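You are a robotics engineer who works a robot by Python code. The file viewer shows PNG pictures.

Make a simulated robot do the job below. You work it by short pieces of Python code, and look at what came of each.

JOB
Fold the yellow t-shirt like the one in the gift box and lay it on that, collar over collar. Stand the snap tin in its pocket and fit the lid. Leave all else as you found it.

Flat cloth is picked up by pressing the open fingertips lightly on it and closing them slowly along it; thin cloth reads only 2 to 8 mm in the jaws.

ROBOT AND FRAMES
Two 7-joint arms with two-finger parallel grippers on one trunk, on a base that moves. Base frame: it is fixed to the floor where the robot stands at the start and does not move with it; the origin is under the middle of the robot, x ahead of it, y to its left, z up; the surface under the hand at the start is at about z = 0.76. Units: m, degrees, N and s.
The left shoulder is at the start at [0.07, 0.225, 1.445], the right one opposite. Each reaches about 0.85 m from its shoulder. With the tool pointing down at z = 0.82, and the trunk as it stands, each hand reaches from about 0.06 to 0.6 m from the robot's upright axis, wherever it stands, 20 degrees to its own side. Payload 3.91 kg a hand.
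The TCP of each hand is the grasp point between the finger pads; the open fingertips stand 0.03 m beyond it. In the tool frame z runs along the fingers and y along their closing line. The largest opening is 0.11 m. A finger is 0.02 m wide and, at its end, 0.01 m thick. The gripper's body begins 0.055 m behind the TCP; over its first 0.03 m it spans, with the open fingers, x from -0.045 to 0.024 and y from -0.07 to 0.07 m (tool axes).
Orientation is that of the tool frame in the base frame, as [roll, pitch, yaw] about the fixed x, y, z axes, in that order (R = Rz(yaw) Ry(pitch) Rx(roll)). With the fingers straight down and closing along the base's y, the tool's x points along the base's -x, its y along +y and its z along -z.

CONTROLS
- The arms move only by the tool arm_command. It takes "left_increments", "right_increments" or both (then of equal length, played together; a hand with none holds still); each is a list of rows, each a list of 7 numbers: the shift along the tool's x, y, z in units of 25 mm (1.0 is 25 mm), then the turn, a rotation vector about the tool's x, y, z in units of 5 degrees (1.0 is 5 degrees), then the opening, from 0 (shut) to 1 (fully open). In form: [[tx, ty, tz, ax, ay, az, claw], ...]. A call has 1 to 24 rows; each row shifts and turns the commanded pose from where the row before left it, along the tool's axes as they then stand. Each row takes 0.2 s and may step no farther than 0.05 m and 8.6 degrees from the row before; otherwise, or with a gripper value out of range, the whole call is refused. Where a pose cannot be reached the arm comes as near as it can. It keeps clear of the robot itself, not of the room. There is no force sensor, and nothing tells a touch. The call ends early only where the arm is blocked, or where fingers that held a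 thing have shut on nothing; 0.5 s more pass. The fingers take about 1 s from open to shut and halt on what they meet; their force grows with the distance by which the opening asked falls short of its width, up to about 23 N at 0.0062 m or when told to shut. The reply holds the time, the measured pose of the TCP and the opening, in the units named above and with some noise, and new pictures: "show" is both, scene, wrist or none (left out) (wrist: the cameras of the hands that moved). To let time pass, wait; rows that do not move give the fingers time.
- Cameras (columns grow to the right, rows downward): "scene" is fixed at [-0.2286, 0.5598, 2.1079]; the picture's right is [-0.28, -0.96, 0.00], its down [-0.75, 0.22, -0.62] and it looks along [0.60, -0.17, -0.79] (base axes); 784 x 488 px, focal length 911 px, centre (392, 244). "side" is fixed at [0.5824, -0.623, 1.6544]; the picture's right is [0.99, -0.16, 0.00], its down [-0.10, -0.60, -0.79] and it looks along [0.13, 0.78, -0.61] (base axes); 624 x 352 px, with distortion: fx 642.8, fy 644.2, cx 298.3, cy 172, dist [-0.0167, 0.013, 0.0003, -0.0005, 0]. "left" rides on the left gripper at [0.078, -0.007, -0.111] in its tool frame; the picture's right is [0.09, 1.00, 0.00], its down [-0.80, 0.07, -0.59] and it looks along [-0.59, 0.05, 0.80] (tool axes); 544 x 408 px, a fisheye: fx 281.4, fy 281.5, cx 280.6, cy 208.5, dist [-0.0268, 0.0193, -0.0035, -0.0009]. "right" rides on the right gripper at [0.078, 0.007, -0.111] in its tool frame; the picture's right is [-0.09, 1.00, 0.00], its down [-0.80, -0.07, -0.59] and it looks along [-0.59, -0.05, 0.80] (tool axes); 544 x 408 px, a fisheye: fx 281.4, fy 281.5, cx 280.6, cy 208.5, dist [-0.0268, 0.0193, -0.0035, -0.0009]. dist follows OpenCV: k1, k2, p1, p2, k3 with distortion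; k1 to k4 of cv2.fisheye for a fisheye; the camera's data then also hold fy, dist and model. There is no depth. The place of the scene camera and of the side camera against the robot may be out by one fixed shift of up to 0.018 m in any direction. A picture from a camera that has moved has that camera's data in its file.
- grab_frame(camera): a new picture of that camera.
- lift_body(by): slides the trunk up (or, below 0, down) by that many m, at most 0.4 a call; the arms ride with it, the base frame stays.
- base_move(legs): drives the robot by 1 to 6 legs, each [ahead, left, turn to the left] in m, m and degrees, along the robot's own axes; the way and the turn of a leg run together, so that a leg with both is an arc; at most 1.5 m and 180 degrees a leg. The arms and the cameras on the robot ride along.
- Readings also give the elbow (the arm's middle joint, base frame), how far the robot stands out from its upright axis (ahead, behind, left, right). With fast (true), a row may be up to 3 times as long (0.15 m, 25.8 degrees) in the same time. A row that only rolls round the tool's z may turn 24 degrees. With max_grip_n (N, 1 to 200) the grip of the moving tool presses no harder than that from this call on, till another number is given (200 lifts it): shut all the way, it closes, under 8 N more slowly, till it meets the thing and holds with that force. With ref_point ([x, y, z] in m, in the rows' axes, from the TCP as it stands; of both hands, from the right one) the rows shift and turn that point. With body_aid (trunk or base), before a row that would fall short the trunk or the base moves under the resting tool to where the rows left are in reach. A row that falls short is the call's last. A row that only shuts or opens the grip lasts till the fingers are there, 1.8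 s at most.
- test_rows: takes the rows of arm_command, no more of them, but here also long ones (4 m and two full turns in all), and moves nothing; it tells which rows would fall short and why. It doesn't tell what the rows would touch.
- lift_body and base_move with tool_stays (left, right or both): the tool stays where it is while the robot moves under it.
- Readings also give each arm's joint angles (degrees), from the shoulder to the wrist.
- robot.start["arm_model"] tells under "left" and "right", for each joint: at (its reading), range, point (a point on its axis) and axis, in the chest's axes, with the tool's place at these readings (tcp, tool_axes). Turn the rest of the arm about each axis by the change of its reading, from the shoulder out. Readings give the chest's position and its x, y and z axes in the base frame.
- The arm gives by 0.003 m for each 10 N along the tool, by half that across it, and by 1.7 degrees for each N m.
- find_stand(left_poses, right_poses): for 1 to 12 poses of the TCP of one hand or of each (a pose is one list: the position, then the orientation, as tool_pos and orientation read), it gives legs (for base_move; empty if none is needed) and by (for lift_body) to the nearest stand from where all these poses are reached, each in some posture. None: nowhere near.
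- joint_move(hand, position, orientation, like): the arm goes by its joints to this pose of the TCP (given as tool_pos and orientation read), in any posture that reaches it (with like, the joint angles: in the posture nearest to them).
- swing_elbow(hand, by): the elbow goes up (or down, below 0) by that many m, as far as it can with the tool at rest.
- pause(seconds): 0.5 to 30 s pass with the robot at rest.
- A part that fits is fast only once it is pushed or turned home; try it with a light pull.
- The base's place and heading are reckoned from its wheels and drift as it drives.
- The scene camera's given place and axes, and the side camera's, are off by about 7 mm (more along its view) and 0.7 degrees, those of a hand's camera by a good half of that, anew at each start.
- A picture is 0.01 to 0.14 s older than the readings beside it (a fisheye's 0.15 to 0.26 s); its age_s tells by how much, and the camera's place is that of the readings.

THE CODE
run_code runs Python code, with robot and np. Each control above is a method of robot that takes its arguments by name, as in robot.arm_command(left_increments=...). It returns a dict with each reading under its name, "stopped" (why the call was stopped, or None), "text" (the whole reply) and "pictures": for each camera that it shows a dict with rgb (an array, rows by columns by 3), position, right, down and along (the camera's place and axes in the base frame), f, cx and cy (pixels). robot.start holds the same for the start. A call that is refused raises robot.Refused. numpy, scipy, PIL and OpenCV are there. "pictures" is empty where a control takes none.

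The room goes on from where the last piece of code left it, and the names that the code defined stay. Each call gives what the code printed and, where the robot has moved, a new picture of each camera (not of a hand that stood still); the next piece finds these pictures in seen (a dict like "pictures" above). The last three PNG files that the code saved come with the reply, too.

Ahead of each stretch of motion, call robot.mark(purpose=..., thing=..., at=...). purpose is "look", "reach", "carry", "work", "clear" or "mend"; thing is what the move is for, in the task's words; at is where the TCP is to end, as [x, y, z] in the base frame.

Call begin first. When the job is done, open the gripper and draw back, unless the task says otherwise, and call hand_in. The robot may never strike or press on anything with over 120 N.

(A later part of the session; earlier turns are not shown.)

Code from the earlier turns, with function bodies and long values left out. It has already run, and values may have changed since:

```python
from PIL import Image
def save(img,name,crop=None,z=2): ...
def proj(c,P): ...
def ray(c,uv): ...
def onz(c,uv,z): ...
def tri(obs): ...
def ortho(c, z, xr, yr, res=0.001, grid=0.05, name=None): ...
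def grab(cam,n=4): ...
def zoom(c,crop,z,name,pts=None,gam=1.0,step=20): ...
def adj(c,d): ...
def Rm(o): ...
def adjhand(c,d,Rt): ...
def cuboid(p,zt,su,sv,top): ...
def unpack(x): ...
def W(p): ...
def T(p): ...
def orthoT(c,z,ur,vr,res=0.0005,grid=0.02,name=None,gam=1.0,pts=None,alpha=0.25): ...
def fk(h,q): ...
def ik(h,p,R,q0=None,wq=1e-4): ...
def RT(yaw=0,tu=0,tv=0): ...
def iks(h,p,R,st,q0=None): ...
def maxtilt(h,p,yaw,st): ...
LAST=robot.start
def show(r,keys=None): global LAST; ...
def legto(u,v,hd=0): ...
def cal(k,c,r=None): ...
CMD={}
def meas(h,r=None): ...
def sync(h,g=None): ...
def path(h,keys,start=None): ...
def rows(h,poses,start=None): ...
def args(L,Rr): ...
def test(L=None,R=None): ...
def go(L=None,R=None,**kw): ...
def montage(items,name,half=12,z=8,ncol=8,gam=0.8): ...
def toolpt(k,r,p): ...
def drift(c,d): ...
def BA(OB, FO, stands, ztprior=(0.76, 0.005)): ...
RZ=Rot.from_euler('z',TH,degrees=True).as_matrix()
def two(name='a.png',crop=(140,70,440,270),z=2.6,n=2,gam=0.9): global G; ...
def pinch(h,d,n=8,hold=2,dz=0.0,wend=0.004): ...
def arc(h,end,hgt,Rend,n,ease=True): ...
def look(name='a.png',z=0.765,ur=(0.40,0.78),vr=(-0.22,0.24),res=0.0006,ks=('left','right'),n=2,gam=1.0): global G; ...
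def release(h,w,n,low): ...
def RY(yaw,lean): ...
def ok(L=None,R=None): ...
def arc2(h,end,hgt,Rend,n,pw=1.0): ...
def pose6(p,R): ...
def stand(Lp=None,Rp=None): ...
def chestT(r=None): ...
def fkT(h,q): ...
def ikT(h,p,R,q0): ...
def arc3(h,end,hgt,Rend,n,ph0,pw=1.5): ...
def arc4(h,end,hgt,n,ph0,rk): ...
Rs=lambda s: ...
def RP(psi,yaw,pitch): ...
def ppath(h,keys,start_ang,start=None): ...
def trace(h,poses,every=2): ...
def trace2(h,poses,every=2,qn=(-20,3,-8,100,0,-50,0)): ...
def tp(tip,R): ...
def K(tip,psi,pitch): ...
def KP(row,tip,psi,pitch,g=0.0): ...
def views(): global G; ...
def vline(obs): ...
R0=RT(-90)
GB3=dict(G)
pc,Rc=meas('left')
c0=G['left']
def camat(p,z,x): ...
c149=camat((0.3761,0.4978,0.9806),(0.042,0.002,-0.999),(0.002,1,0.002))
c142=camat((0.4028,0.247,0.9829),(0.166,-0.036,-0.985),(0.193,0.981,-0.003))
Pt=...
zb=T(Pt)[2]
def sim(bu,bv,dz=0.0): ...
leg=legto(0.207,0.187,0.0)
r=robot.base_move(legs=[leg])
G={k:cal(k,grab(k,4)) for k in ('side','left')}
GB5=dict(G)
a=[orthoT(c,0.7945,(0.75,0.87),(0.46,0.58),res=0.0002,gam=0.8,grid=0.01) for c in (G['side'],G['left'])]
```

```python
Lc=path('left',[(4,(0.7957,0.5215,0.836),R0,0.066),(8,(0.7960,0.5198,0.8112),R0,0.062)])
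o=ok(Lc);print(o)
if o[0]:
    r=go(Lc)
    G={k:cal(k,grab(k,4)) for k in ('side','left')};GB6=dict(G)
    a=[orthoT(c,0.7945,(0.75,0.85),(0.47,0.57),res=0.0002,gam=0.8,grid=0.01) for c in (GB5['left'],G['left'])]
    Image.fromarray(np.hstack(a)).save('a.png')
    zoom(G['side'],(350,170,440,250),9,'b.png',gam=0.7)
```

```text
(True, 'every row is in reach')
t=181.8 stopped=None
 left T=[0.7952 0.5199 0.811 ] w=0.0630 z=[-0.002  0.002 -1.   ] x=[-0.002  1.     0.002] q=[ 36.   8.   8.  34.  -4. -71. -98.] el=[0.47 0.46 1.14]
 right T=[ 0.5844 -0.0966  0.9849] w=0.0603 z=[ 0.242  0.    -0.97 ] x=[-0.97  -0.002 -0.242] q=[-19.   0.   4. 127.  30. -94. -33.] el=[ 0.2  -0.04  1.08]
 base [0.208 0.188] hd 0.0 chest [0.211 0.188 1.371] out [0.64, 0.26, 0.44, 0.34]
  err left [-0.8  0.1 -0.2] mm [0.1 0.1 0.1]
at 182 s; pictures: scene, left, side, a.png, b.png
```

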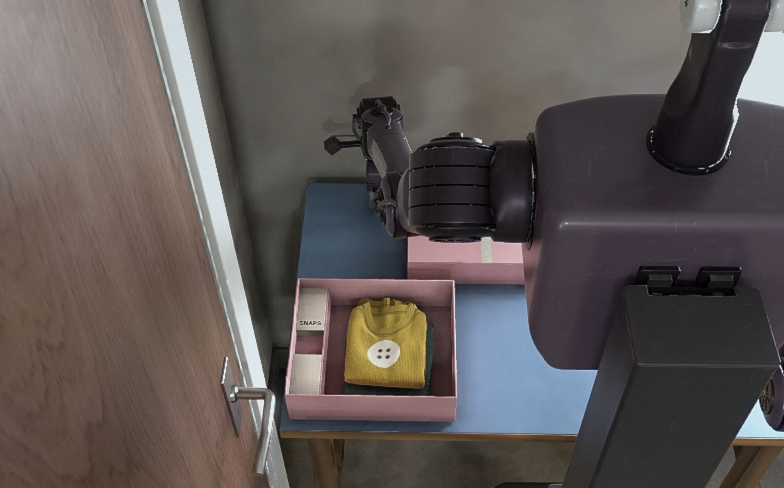

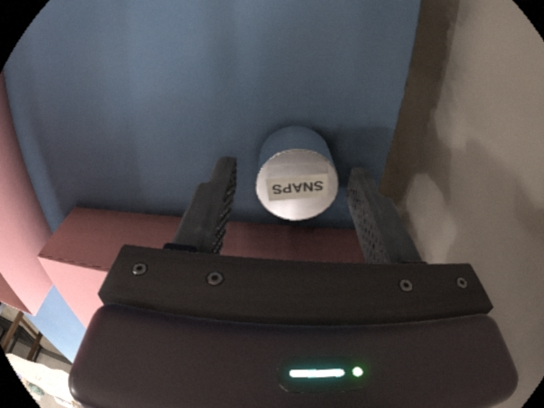

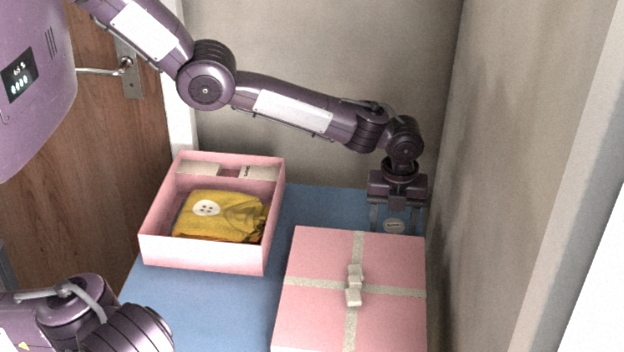

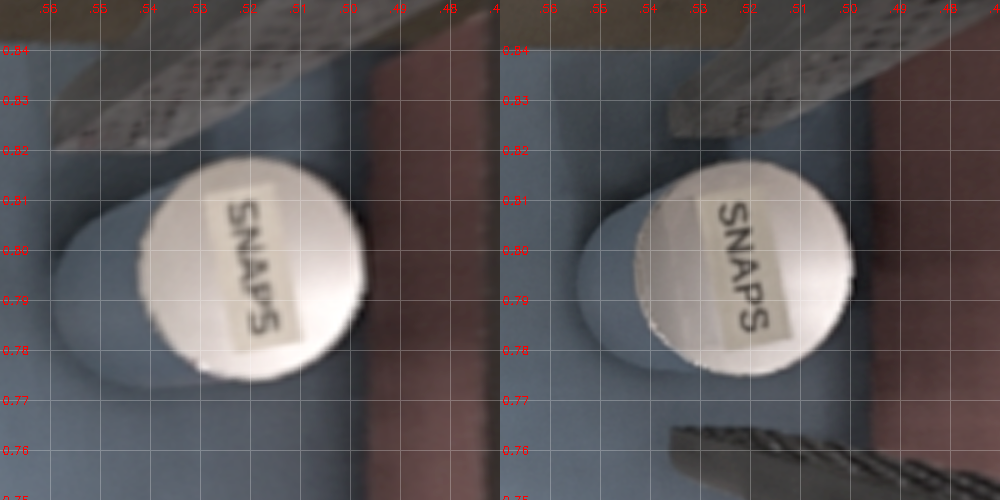

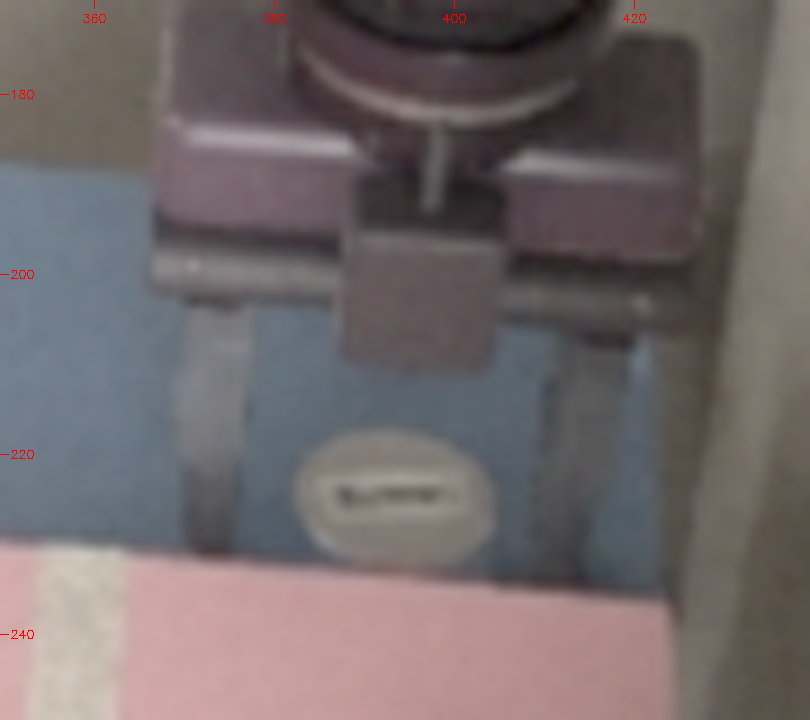

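```python
p,R,_=CMD['left']
Lc=[(p,R,0.054),(p,R,0.046),(p,R,0.038),(p,R,0.0),(p,R,0.0)]
r=go(Lc)
G={k:cal(k,grab(k,4)) for k in ('side','left')};GB7=dict(G);PG=meas('left')
a=[orthoT(c,0.7945,(0.75,0.85),(0.47,0.57),res=0.0002,gam=0.8,grid=0.01) for c in (GB5['left'],G['left'])]
Image.fromarray(np.hstack(a)).save('a.png')
Lt=path('left',[(4,(0.785,0.523,0.865),R0,0.0),(9,(0.68,0.56,0.905),R0,0.0),(17,(0.47,0.622,0.905),R0,0.0),(22,(0.442,0.628,0.880),R0,0.0),(24,(0.442,0.628,0.880),R0,0.0)])
print(ok(Lt));trace('left',Lt,3)
```

```text
t=183.6 stopped=None
 left T=[0.7956 0.5201 0.8114] w=0.0421 z=[-0. -0. -1.] x=[-0.002  1.     0.   ] q=[ 36.   8.   8.  34.  -4. -70. -98.] el=[0.47 0.46 1.14]
 right T=[ 0.5842 -0.0968  0.9849] w=0.0603 z=[ 0.24   0.    -0.971] x=[-0.971 -0.002 -0.24 ] q=[-19.   0.   4. 127.  30. -94. -33.] el=[ 0.2  -0.04  1.08]
 base [0.208 0.188] hd 0.0 chest [0.211 0.187 1.371] out [0.64, 0.26, 0.44, 0.34]
  err left [-0.4  0.3  0.2] mm [-0.   0.   0.1]
(True, 'every row is in reach')
3 [ 31.   7.  10.  48.  -5. -79. -97.] 0.0 [0.45 0.45 1.13]
6 [ 22.   6.  14.  66.  -7. -89. -98.] 0.0 [0.41 0.45 1.1 ]
9 [   9.    3.   22.   86.  -10.  -96. -103.] 0.0 [0.34 0.43 1.08]
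12 [  -2.   -3.   33.  100.  -13.  -97. -110.] 0.0 [0.28 0.41 1.07]
15 [  -8.  -12.   46.  110.  -16.  -96. -121.] 0.0 [0.25 0.36 1.08]
18 [  -9.  -16.   54.  114.  -18.  -95. -127.] 0.0 [0.24 0.34 1.08]
21 [ -10.  -17.   56.  112.  -19.  -92. -129.] 0.0 [0.23 0.34 1.08]
24 [ -11.  -17.   56.  111.  -19.  -91. -130.] 0.0 [0.23 0.34 1.08]
at 184 s; pictures: scene, left, side, a.png
```

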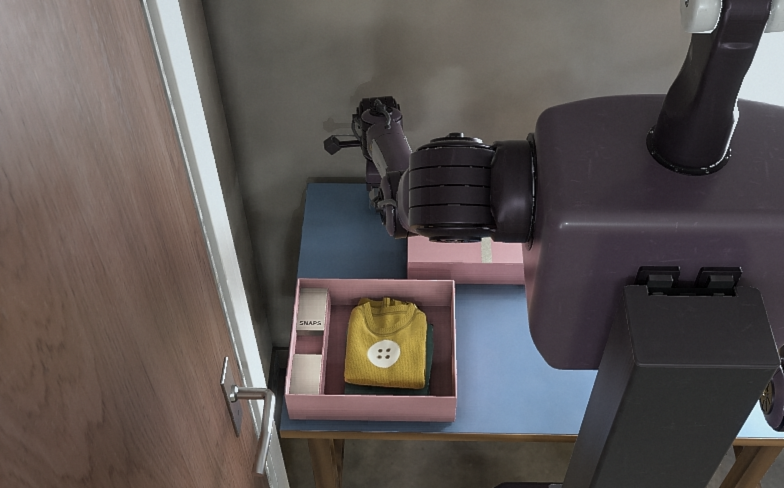

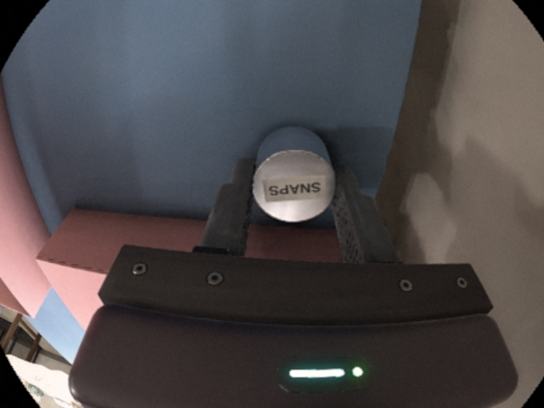

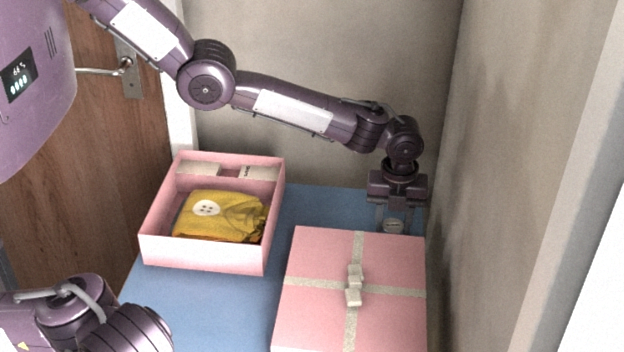

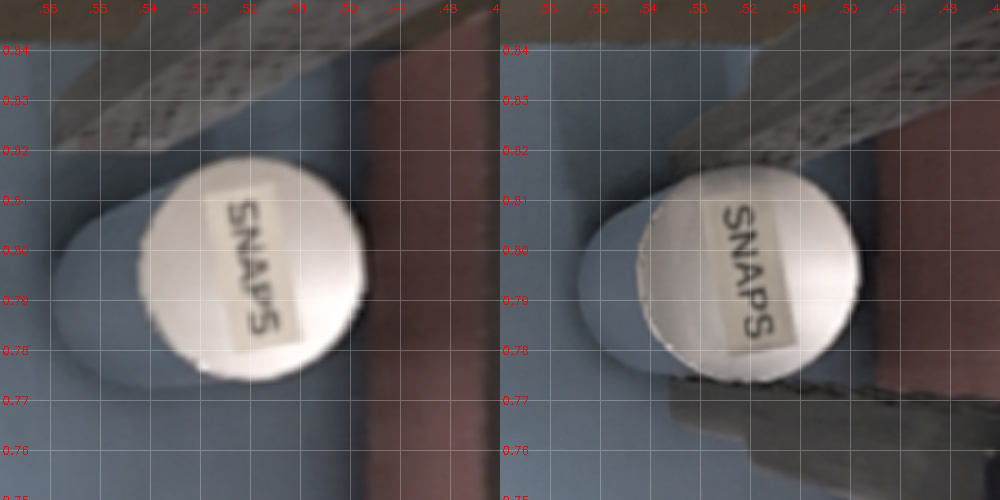

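```python
Lt=path('left',[(4,(0.785,0.523,0.865),R0,0.0),(9,(0.68,0.56,0.905),R0,0.0),(17,(0.47,0.617,0.905),R0,0.0),(22,(0.442,0.624,0.882),R0,0.0),(24,(0.442,0.624,0.882),R0,0.0)])
o=ok(Lt);print(o)
if o[0]:
    robot.mark(purpose='carry',thing='snap tin',at=[float(x) for x in W([0.442,0.629,0.847])])
    r=go(Lt)
    G={k:cal(k,grab(k,4)) for k in ('scene','side','left')};GB8=dict(G);P8=meas('left')
    zt=P8[0][2]-PG[0][2]+0.7945
    a=[orthoT(G['left'],z,(0.39,0.50),(0.575,0.685),res=0.0002,gam=0.8,grid=0.01) for z in (0.8125,zt)]
    Image.fromarray(np.hstack(a)).save('a.png')
    zoom(G['side'],(170,110,300,210),7,'b.png',gam=0.9)
```

```text
(True, 'every row is in reach')
t=187.6 stopped=stopped in row 12 (left hand): the arm was blocked; the commanded pose is now the measured one
 left T=[0.6568 0.5648 0.9049] w=0.0421 z=[ 0.002  0.002 -1.   ] x=[-0.002  1.     0.002] q=[ 24.  50. -29.  79. -83. -35.   5.] el=[0.37 0.64 1.2 ]
 right T=[ 0.585  -0.0971  0.9846] w=0.0603 z=[ 0.24   0.    -0.971] x=[-0.971 -0.002 -0.24 ] q=[-19.   0.   4. 127.  30. -94. -33.] el=[ 0.2  -0.04  1.08]
 base [0.208 0.188] hd 0.0 chest [0.212 0.187 1.37 ] out [0.51, 0.26, 0.52, 0.34]
  err left [214.8 -59.2  22.9] mm [ 0.1 -0.1  0.1]
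time_s: 187.6
left_tool_pos: [0.7974, 0.3384, 0.9049]
left_orientation: [179.9, -0.1, 72.4]
left_grip_width: 0.0421
left_joint angles: [24.2, 50.2, -28.9, 79.0, -83.2, -35.4, 5.2]
left_elbow: [0.55, 0.492, 1.196]
right_tool_pos: [0.5278, -0.2704, 0.9846]
right_orientation: [-180.0, 13.9, 162.4]
right_grip_width: 0.0603
right_joint angles: [-18.8, 0.1, 4.0, 126.8, 30.0, -94.5, -33.3]
right_elbow: [0.177, -0.098, 1.08]
left joints allow a turn about the tool's z of: [180.0, -160.0]
trunk travel left (down, up): [-0.866, 0.074]
robot x, y, heading: [0.2552, 0.1156, -17.7]
stands out: [0.51, 0.26,
at 188 s; pictures: scene, left, side, a.png, b.png
```

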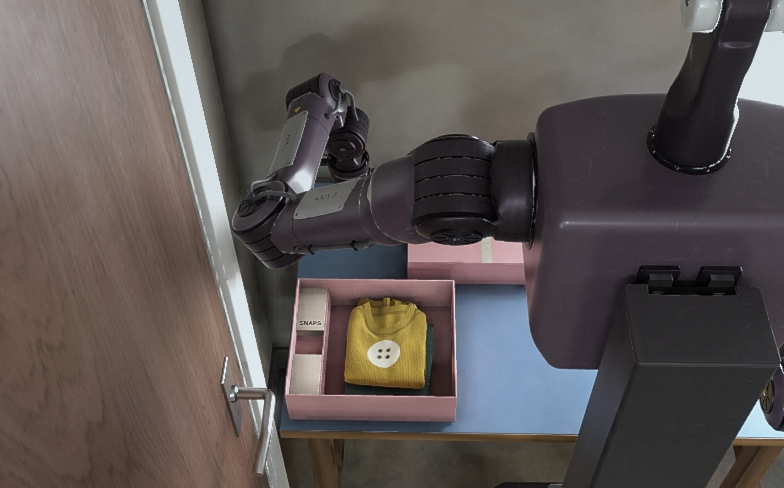

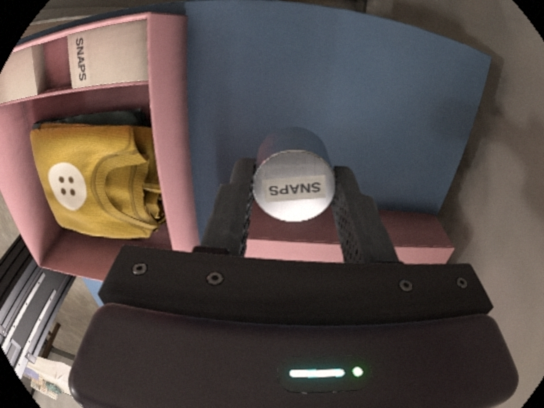

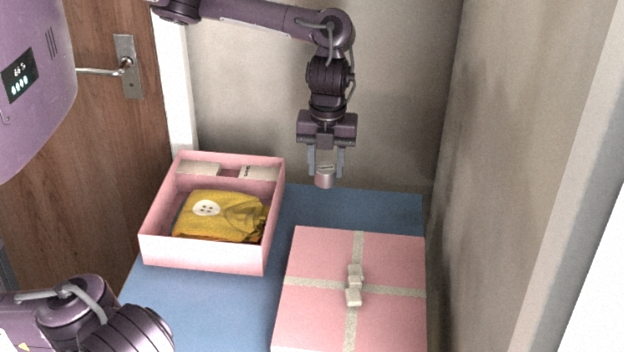

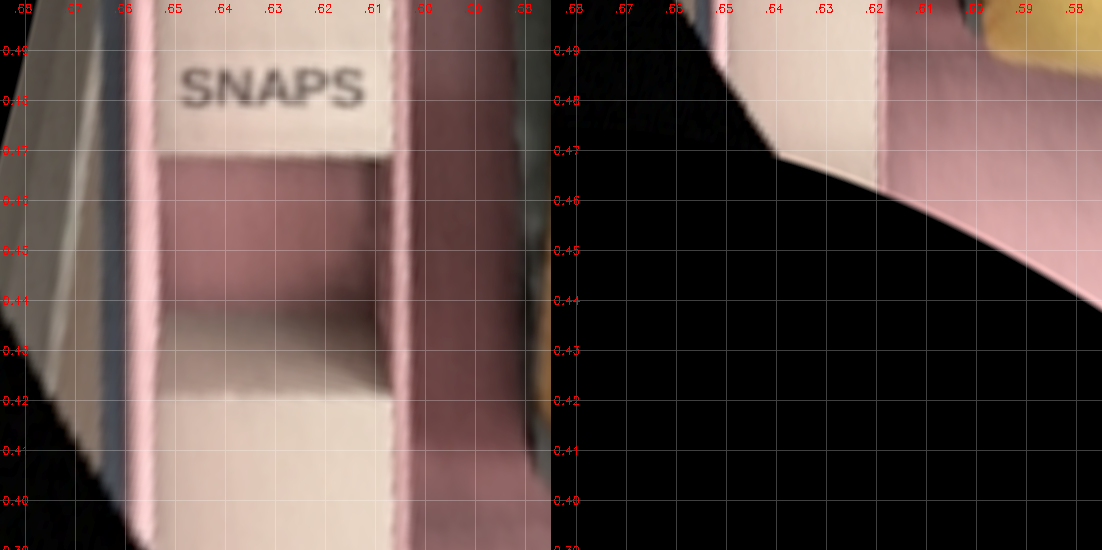

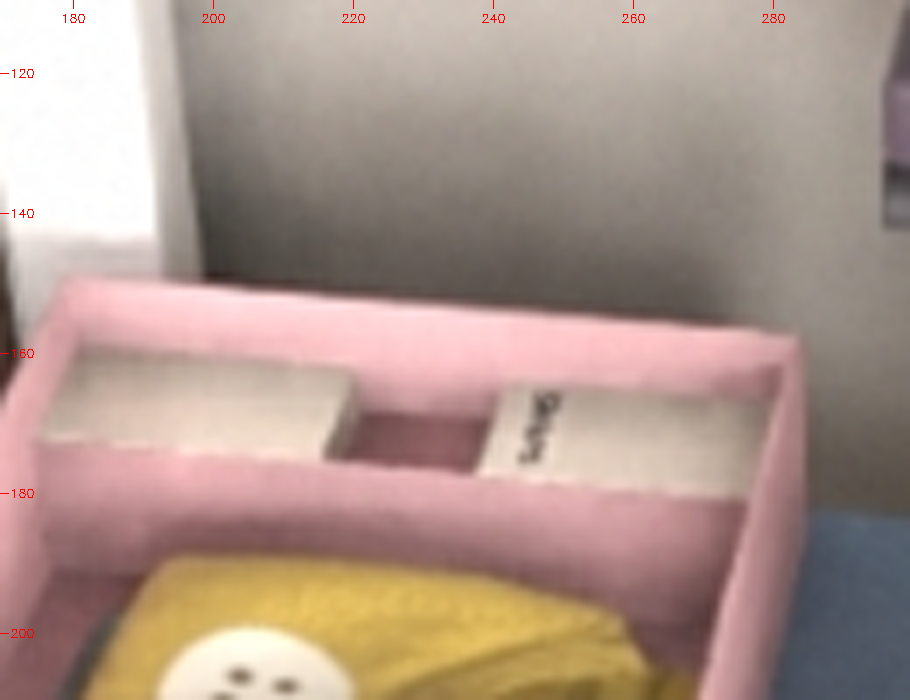

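```python
print(r['text'][600:1400])
leg=legto(0.162,0.112,0.0);print(leg)
robot.mark(purpose='mend',thing='snap tin',at=[float(x) for x in W([0.611,0.489,0.905])])
r=robot.base_move(legs=[leg]);show(r)
r=robot.lift_body(by=0.07,tool_stays='left');show(r);sync('left',0.0);sync('right',0.06)
```

```text
0.52, 0.34]
chest position: [0.2586, 0.1136, 1.3705]
chest axes: [[0.9528, -0.3036, -0.0038], [0.3036, 0.9528, 0.0001], [0.0036, -0.0013, 1.0]]
stopped in row 12 (left hand): the arm was blocked; the commanded pose is now the measured one
[-0.04597298817292853, -0.0757169043810997, 0.0]
t=189.3 stopped=None
 left T=[0.6114 0.4889 0.9053] w=0.0421 z=[ 0.002  0.002 -1.   ] x=[0.002 1.    0.002] q=[ 24.  50. -29.  79. -83. -36.   5.] el=[0.33 0.56 1.19]
 right T=[ 0.5373 -0.1729  0.9849] w=0.0603 z=[ 0.242 -0.    -0.97 ] x=[-0.97   0.002 -0.242] q=[-19.   0.   4. 127.  30. -94. -33.] el=[ 0.15 -0.11  1.08]
 base [0.161 0.111] hd 0.0 chest [0.164 0.112 1.37 ] out [0.51, 0.26, 0.52, 0.34]
t=190.9 stopped=None
 left T=[0.6113 0.4898 0.904 ] w=0.0421 z=[ 0.     0.002 -1.   ] x=[0.002 1.    0.002] q=[ 23.  46. -34.  68. -70. -36.  -6.] el=[0.33 0.54 1.25]
 right T=[ 0.5382 -0.1715  1.055 ] w=0.0603 z=[ 0.24  -0.    -0.971] x=[-0.971  0.002 -0.24 ] q=[-19.   0.   4. 127.  30. -94. -33.] el=[ 0.15 -0.11  1.15]
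 base [0.162 0.111] hd 0.0 chest [0.165 0.114 1.44 ] out [0.51, 0.26, 0.51, 0.34]
at 191 s; pictures: scene, right, left, side
```

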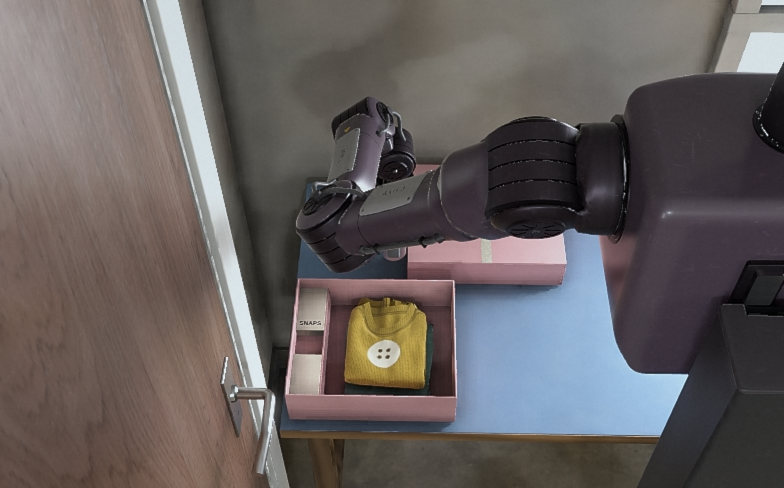

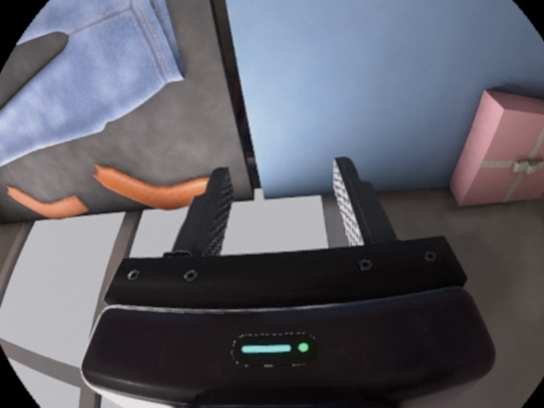

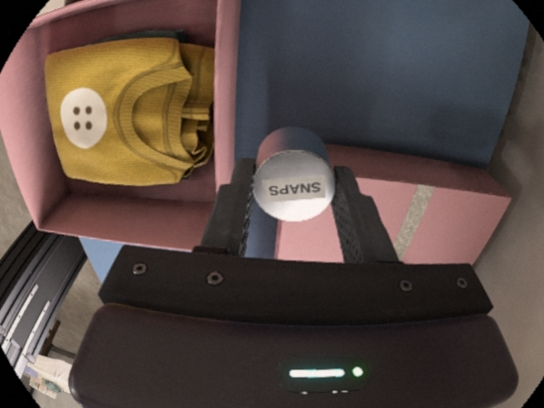

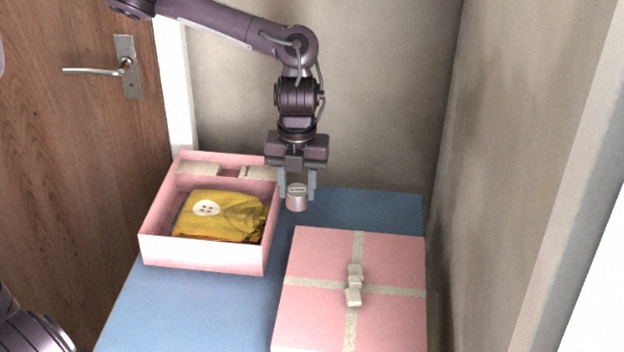

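```python
p,R=meas('left')
q,e=ikT('left',p,R0,np.array([12,3,18,72,0,-82,-105.]));print(np.round(q),e,np.round(fkT('left',q)[2][3],3))
for pt in [(0.53,0.56,0.897),(0.47,0.617,0.897),(0.443,0.624,0.88),(0.443,0.629,0.847)]:
    q,e=ikT('left',pt,R0,q);print(pt,np.round(q),round(e,4),np.round(fkT('left',q)[2][3],3))
r=robot.swing_elbow(hand='left',by=-0.10);show(r);print(r['text'][-200:])
```

```text
[   6.    3.   22.   79.   -3.  -85. -109.] 1.5470387901783981e-06 [0.28  0.358 1.145]
(0.53, 0.56, 0.897) [  -1.    0.   38.   85.  -10.  -85. -118.] 0.0 [0.242 0.351 1.141]
(0.47, 0.617, 0.897) [  -2.    0.   51.   86.  -15.  -84. -126.] 0.0 [0.234 0.353 1.14 ]
(0.443, 0.624, 0.88) [  -3.   -1.   55.   85.  -17.  -82. -128.] 0.0 [0.225 0.349 1.14 ]
(0.443, 0.629, 0.847) [  -3.    2.   53.   77.  -15.  -76. -128.] 0.0 [0.227 0.363 1.141]
t=192.9 stopped=None
 left T=[0.6115 0.4897 0.9049] w=0.0421 z=[ 0.     0.002 -1.   ] x=[0.002 1.    0.002] q=[  7.   9.  24.  75. -46. -83. -69.] el=[0.29 0.39 1.15]
 right T=[ 0.5381 -0.1724  1.0551] w=0.0603 z=[ 0.24  -0.    -0.971] x=[-0.971  0.002 -0.24 ] q=[-19.   0.   4. 127.  30. -95. -33.] el=[ 0.15 -0.11  1.15]
 base [0.162 0.111] hd 0.0 chest [0.164 0.113 1.44 ] out [0.51, 0.26, 0.48, 0.34]
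ading: [0.1876, 0.0564, -17.7]
stands out: [0.51, 0.26, 0.48, 0.34]
chest position: [0.1909, 0.0573, 1.4402]
chest axes: [[0.9521, -0.3058, -0.0024], [0.3058, 0.9521, -0.0002], [0.0023, -0.0006, 1.0]]
at 193 s; pictures: scene, side
```

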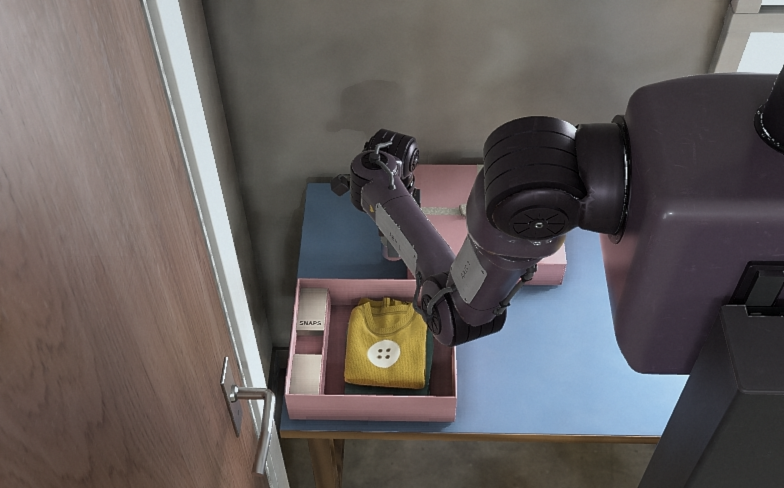

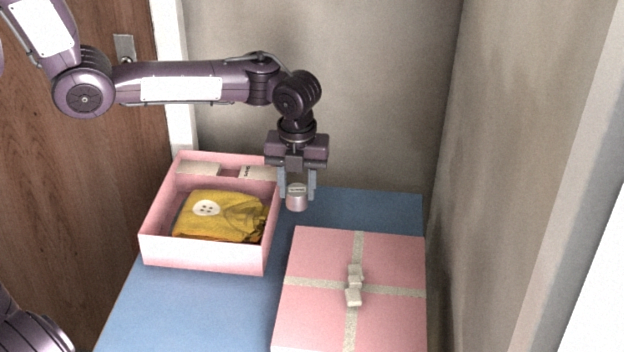

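```python
sync('left',0.0)
Lt=path('left',[(5,(0.525,0.535,0.899),R0,0.0),(10,(0.455,0.603,0.880),R0,0.0),(13,(0.443,0.623,0.874),R0,0.0),(15,(0.443,0.623,0.874),R0,0.0)])
o=ok(Lt);print(o);trace('left',Lt,3)
if o[0]:
    robot.mark(purpose='carry',thing='snap tin',at=[float(x) for x in W([0.443,0.629,0.847])])
    r=go(Lt)
    G={k:cal(k,grab(k,4)) for k in ('scene','side','left')};GB8=dict(G);P8=meas('left')
    zt=P8[0][2]-PG[0][2]+0.7945
    a=[orthoT(G['left'],z,(0.39,0.50),(0.575,0.685),res=0.0002,gam=0.8,grid=0.01) for z in (0.8125,zt)]
    Image.fromarray(np.hstack(a)).save('a.png')
    zoom(G['side'],(170,110,300,210),7,'b.png',gam=0.9)
    zoom(G['scene'],(270,280,370,380),8,'c.png',gam=0.9)
```

```text
(True, 'every row is in reach')
3 [  2.   8.  31.  80. -51. -82. -71.] 0.0 [0.26 0.39 1.15]
6 [ -4.   7.  40.  84. -56. -81. -74.] 0.0 [0.22 0.38 1.14]
9 [ -8.  10.  46.  81. -59. -76. -77.] 0.0 [0.2  0.4  1.15]
12 [ -9.  13.  48.  77. -58. -72. -80.] 0.0 [0.2  0.42 1.15]
15 [ -9.  13.  48.  77. -58. -72. -80.] 0.0 [0.2  0.42 1.15]
t=195.9 stopped=None
 left T=[0.443  0.6236 0.8738] w=0.0421 z=[-0.  0. -1.] x=[0. 1. 0.] q=[ -9.  12.  49.  78. -58. -72. -81.] el=[0.2  0.42 1.15]
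 right T=[ 0.5378 -0.172   1.0549] w=0.0603 z=[ 0.24  -0.    -0.971] x=[-0.971  0.002 -0.24 ] q=[-19.  -0.   4. 126.  30. -94. -33.] el=[ 0.15 -0.11  1.15]
 base [0.162 0.111] hd 0.0 chest [0.163 0.114 1.441] out [0.41, 0.26, 0.62, 0.34]
  err left [-0.   0.6 -0.2] mm [-0.  0. -0.]
at 196 s; pictures: scene, left, side, a.png, b.png, c.png
```

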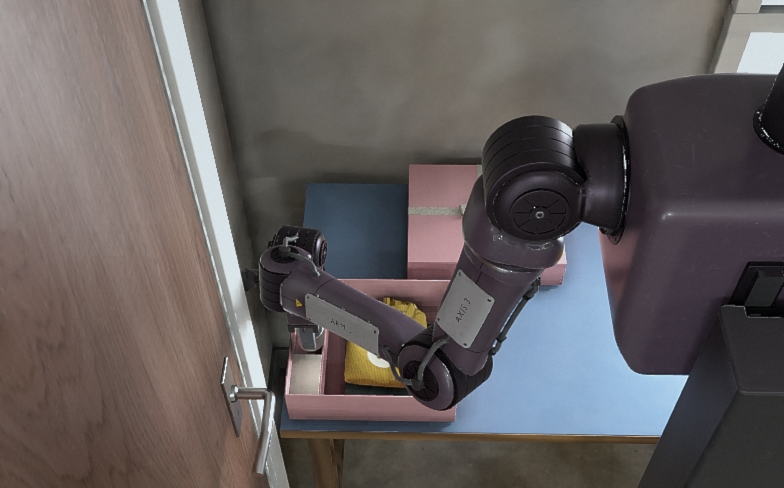

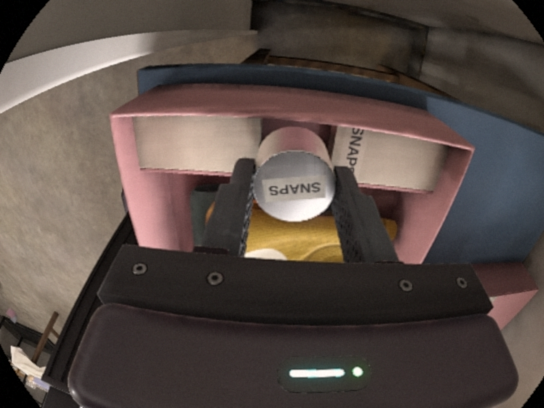

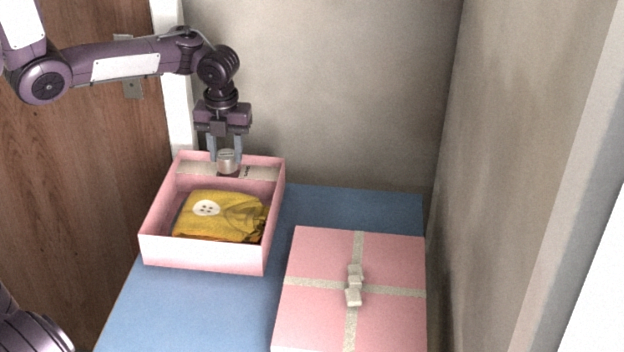

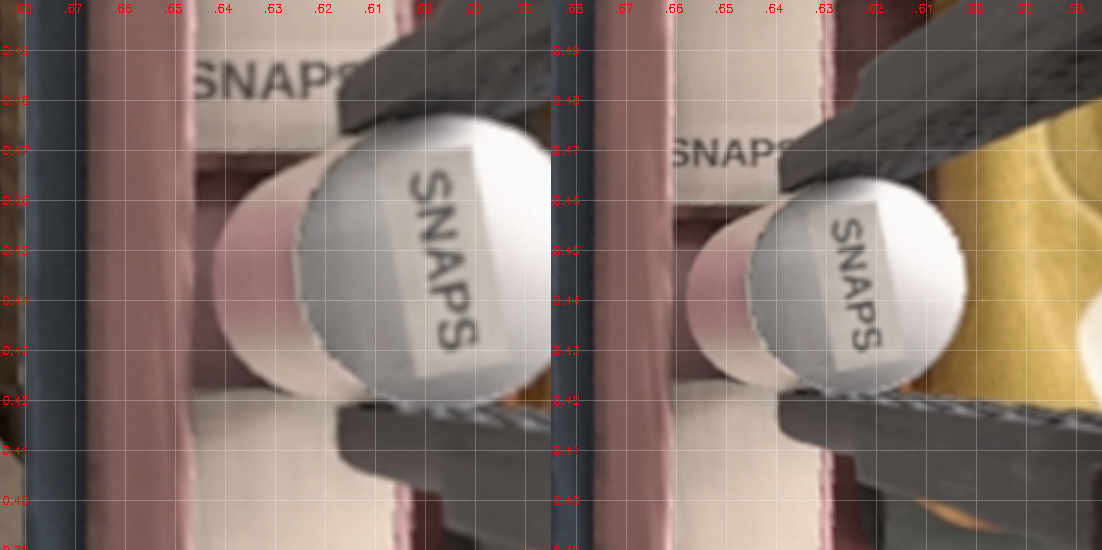

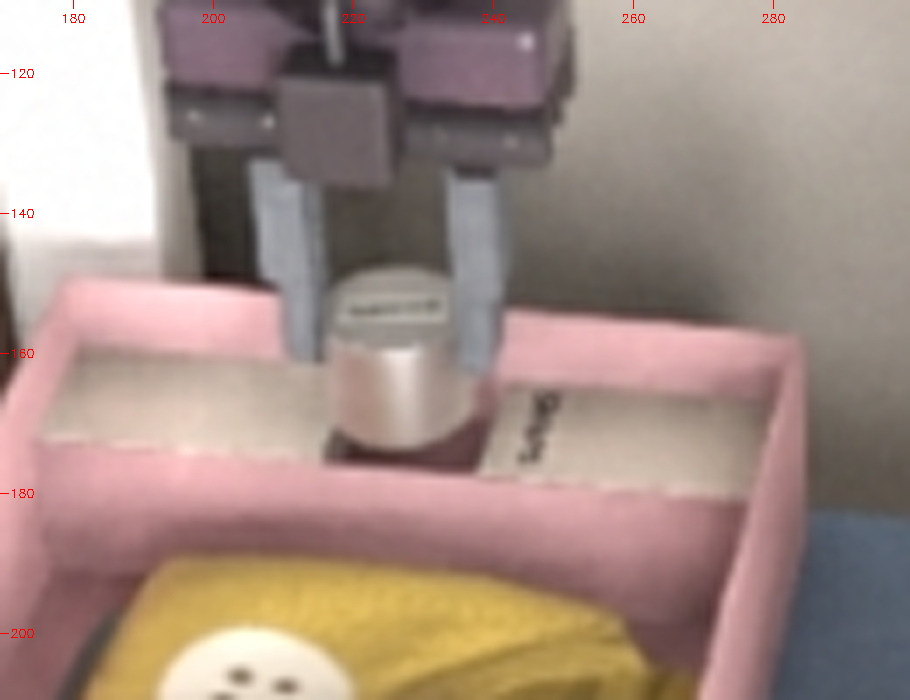

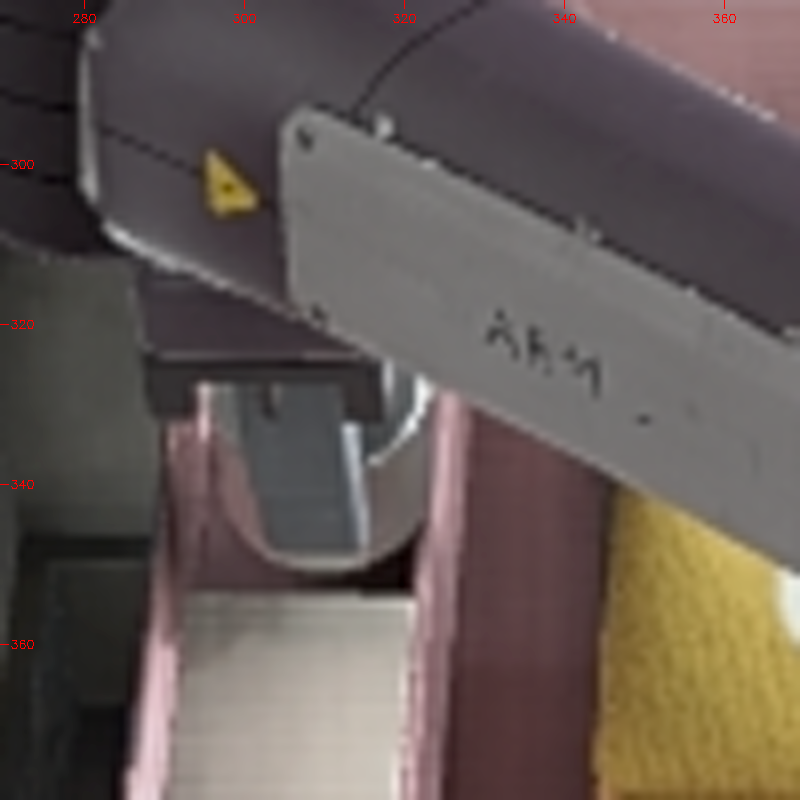

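```python
c_=(0.4461,0.6297)
Lt=path('left',[(2,(*c_,0.869),R0,0.0),(4,(*c_,0.862),R0,0.0),(8,(*c_,0.8465),R0,0.0),(9,(*c_,0.8465),R0,0.0)])
o=ok(Lt);print(o)
if o[0]:
    r=go(Lt)
    G={k:cal(k,grab(k,4)) for k in ('scene','side','left')};GB9=dict(G);P9=meas('left')
    zt=P9[0][2]-PG[0][2]+0.7945
    a=[orthoT(G['left'],z,(0.39,0.50),(0.575,0.685),res=0.0002,gam=0.8,grid=0.01) for z in (0.8125,zt)]
    Image.fromarray(np.hstack(a)).save('a.png')
    zoom(G['side'],(170,110,300,210),7,'b.png',gam=0.9)
    zoom(G['scene'],(270,280,370,380),8,'c.png',gam=0.9)
```

```text
(True, 'every row is in reach')
t=197.8 stopped=None
 left T=[0.4461 0.63   0.849 ] w=0.0421 z=[-0.002  0.002 -1.   ] x=[0.002 1.    0.002] q=[-10.  16.  43.  71. -52. -66. -83.] el=[0.2  0.43 1.16]
 right T=[ 0.5373 -0.1733  1.0546] w=0.0603 z=[ 0.242 -0.    -0.97 ] x=[-0.97   0.002 -0.242] q=[-19.  -0.   4. 126.  30. -94. -33.] el=[ 0.15 -0.11  1.15]
 base [0.162 0.111] hd 0.0 chest [0.163 0.112 1.441] out [0.41, 0.26, 0.62, 0.34]
  err left [-0.   0.3  2.5] mm [ 0.1  0.1 -0.1]
at 198 s; pictures: scene, left, side, a.png, b.png, c.png
```

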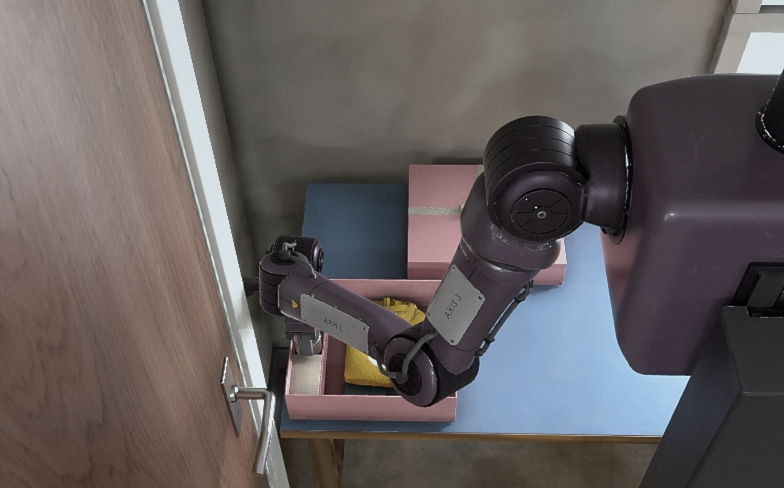

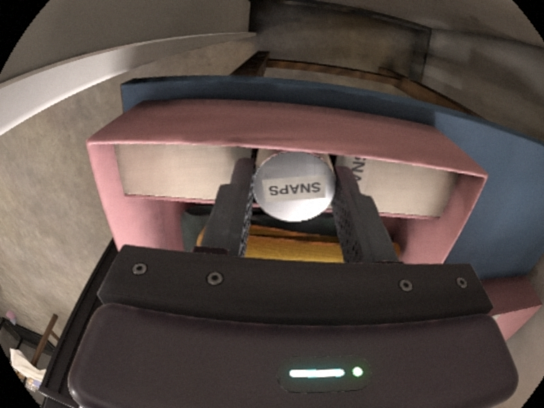

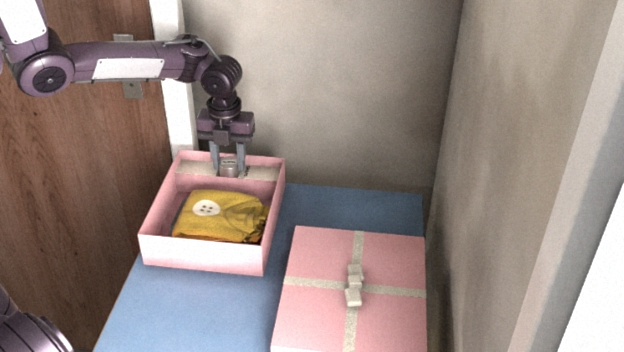

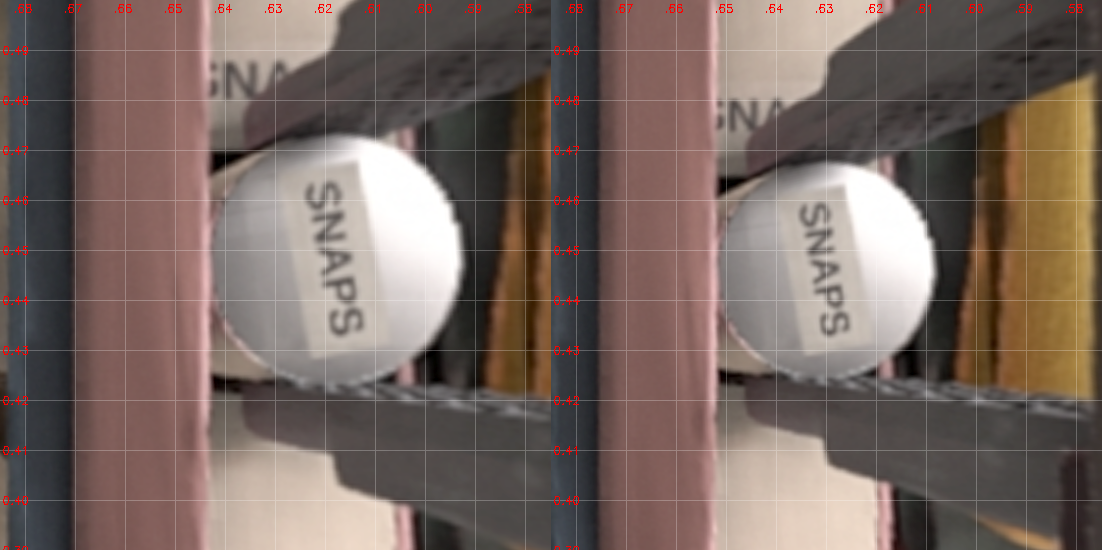

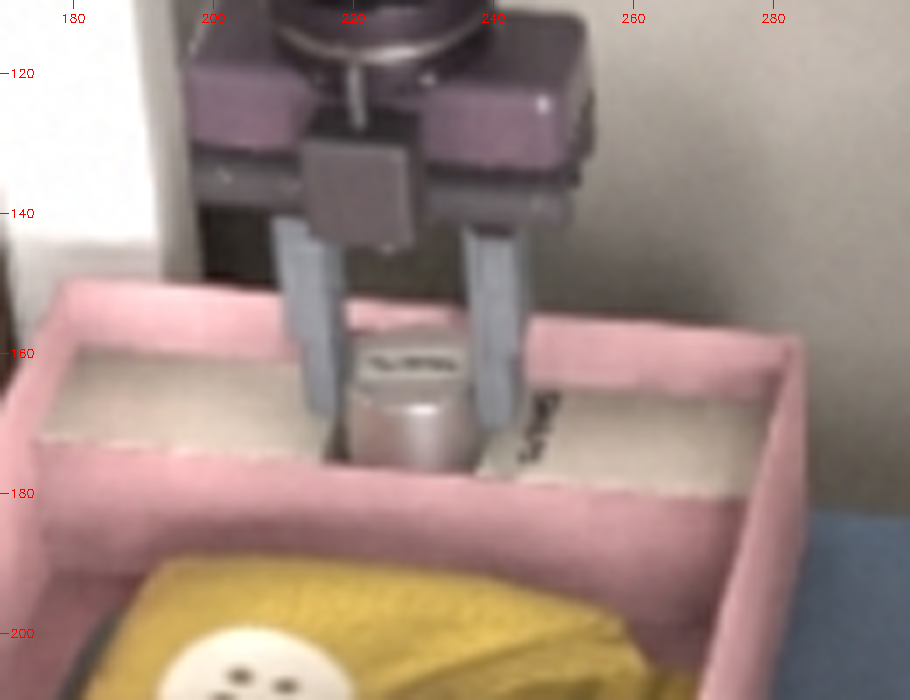

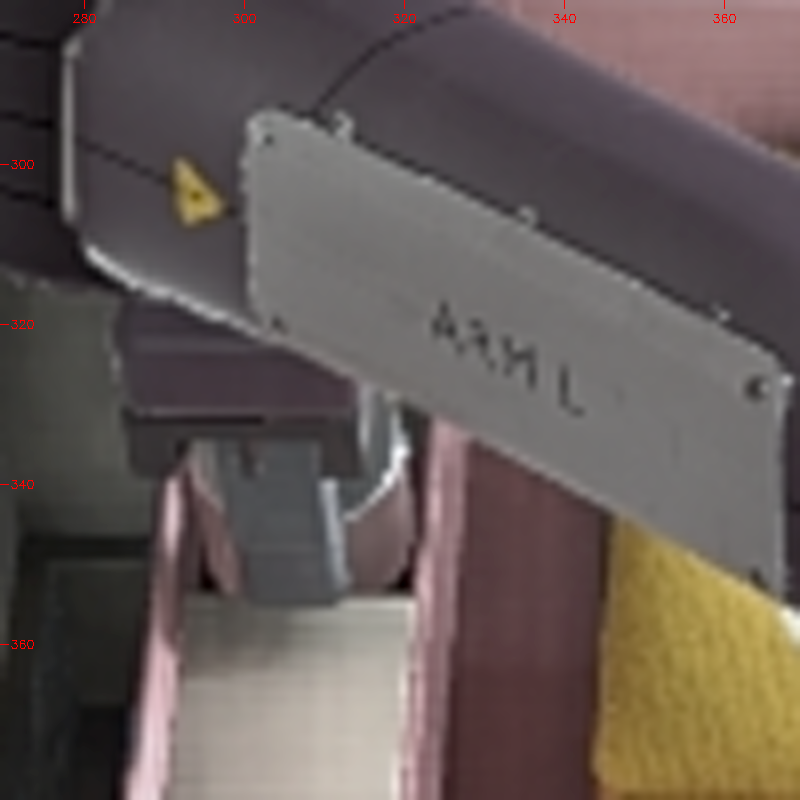

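```python
pr=(0.4461,0.6297,0.8485)
La=[(np.array(pr),R0,0.044),(np.array(pr),R0,0.052),(np.array(pr),R0,0.058),(np.array(pr),R0,0.058)]
La+=path('left',[(4,(0.448,0.627,0.880),R0,0.058),(11,(0.50,0.535,0.893),R0,0.056),(13,(0.50,0.535,0.893),R0,0.056)],start=La[-1])
o=ok(La);print(o);trace('left',La,3)
if o[0]:
    robot.mark(purpose='clear',thing='snap tin',at=[float(x) for x in W(La[-1][0])])
    r=go(La)
    G={k:cal(k,grab(k,6)) for k in ('scene','side','left')};GC1=dict(G)
    orthoT(G['left'],0.8366,(0.31,0.59),(0.36,0.69),res=0.0003,gam=0.8,grid=0.01,name='a.png')
    zoom(G['side'],(170,130,300,210),7,'b.png',gam=0.9)
    zoom(G['scene'],(270,280,370,380),8,'c.png',gam=0.9)
```

```text
(True, 'every row is in reach')
3 [ -9.  16.  43.  70. -51. -66. -84.] 0.0 [0.2  0.43 1.16]
6 [ -9.  15.  46.  73. -55. -69. -82.] 0.0 [0.2  0.43 1.16]
9 [ -7.  12.  49.  77. -60. -74. -80.] 0.0 [0.21 0.42 1.15]
12 [ -7.   8.  44.  83. -58. -78. -76.] 0.0 [0.21 0.39 1.15]
15 [ -6.   6.  39.  86. -56. -80. -73.] 0.0 [0.21 0.38 1.14]
17 [ -6.   6.  39.  86. -56. -80. -73.] 0.0 [0.21 0.38 1.14]
t=201.5 stopped=None
 left T=[0.5004 0.5347 0.8931] w=0.0552 z=[ 0.002 -0.    -1.   ] x=[0.002 1.    0.   ] q=[ -7.   5.  39.  87. -56. -80. -73.] el=[0.21 0.38 1.14]
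 right T=[ 0.5378 -0.1724  1.0548] w=0.0603 z=[ 0.24  -0.    -0.971] x=[-0.971  0.002 -0.24 ] q=[-19.  -0.   4. 126.  30. -94. -33.] el=[ 0.15 -0.11  1.15]
 base [0.162 0.111] hd 0.0 chest [0.164 0.113 1.441] out [0.41, 0.26, 0.53, 0.34]
  err left [ 0.4 -0.3  0.1] mm [-0.  -0.1 -0.1]
at 202 s; pictures: scene, left, side, a.png, b.png, c.png
```

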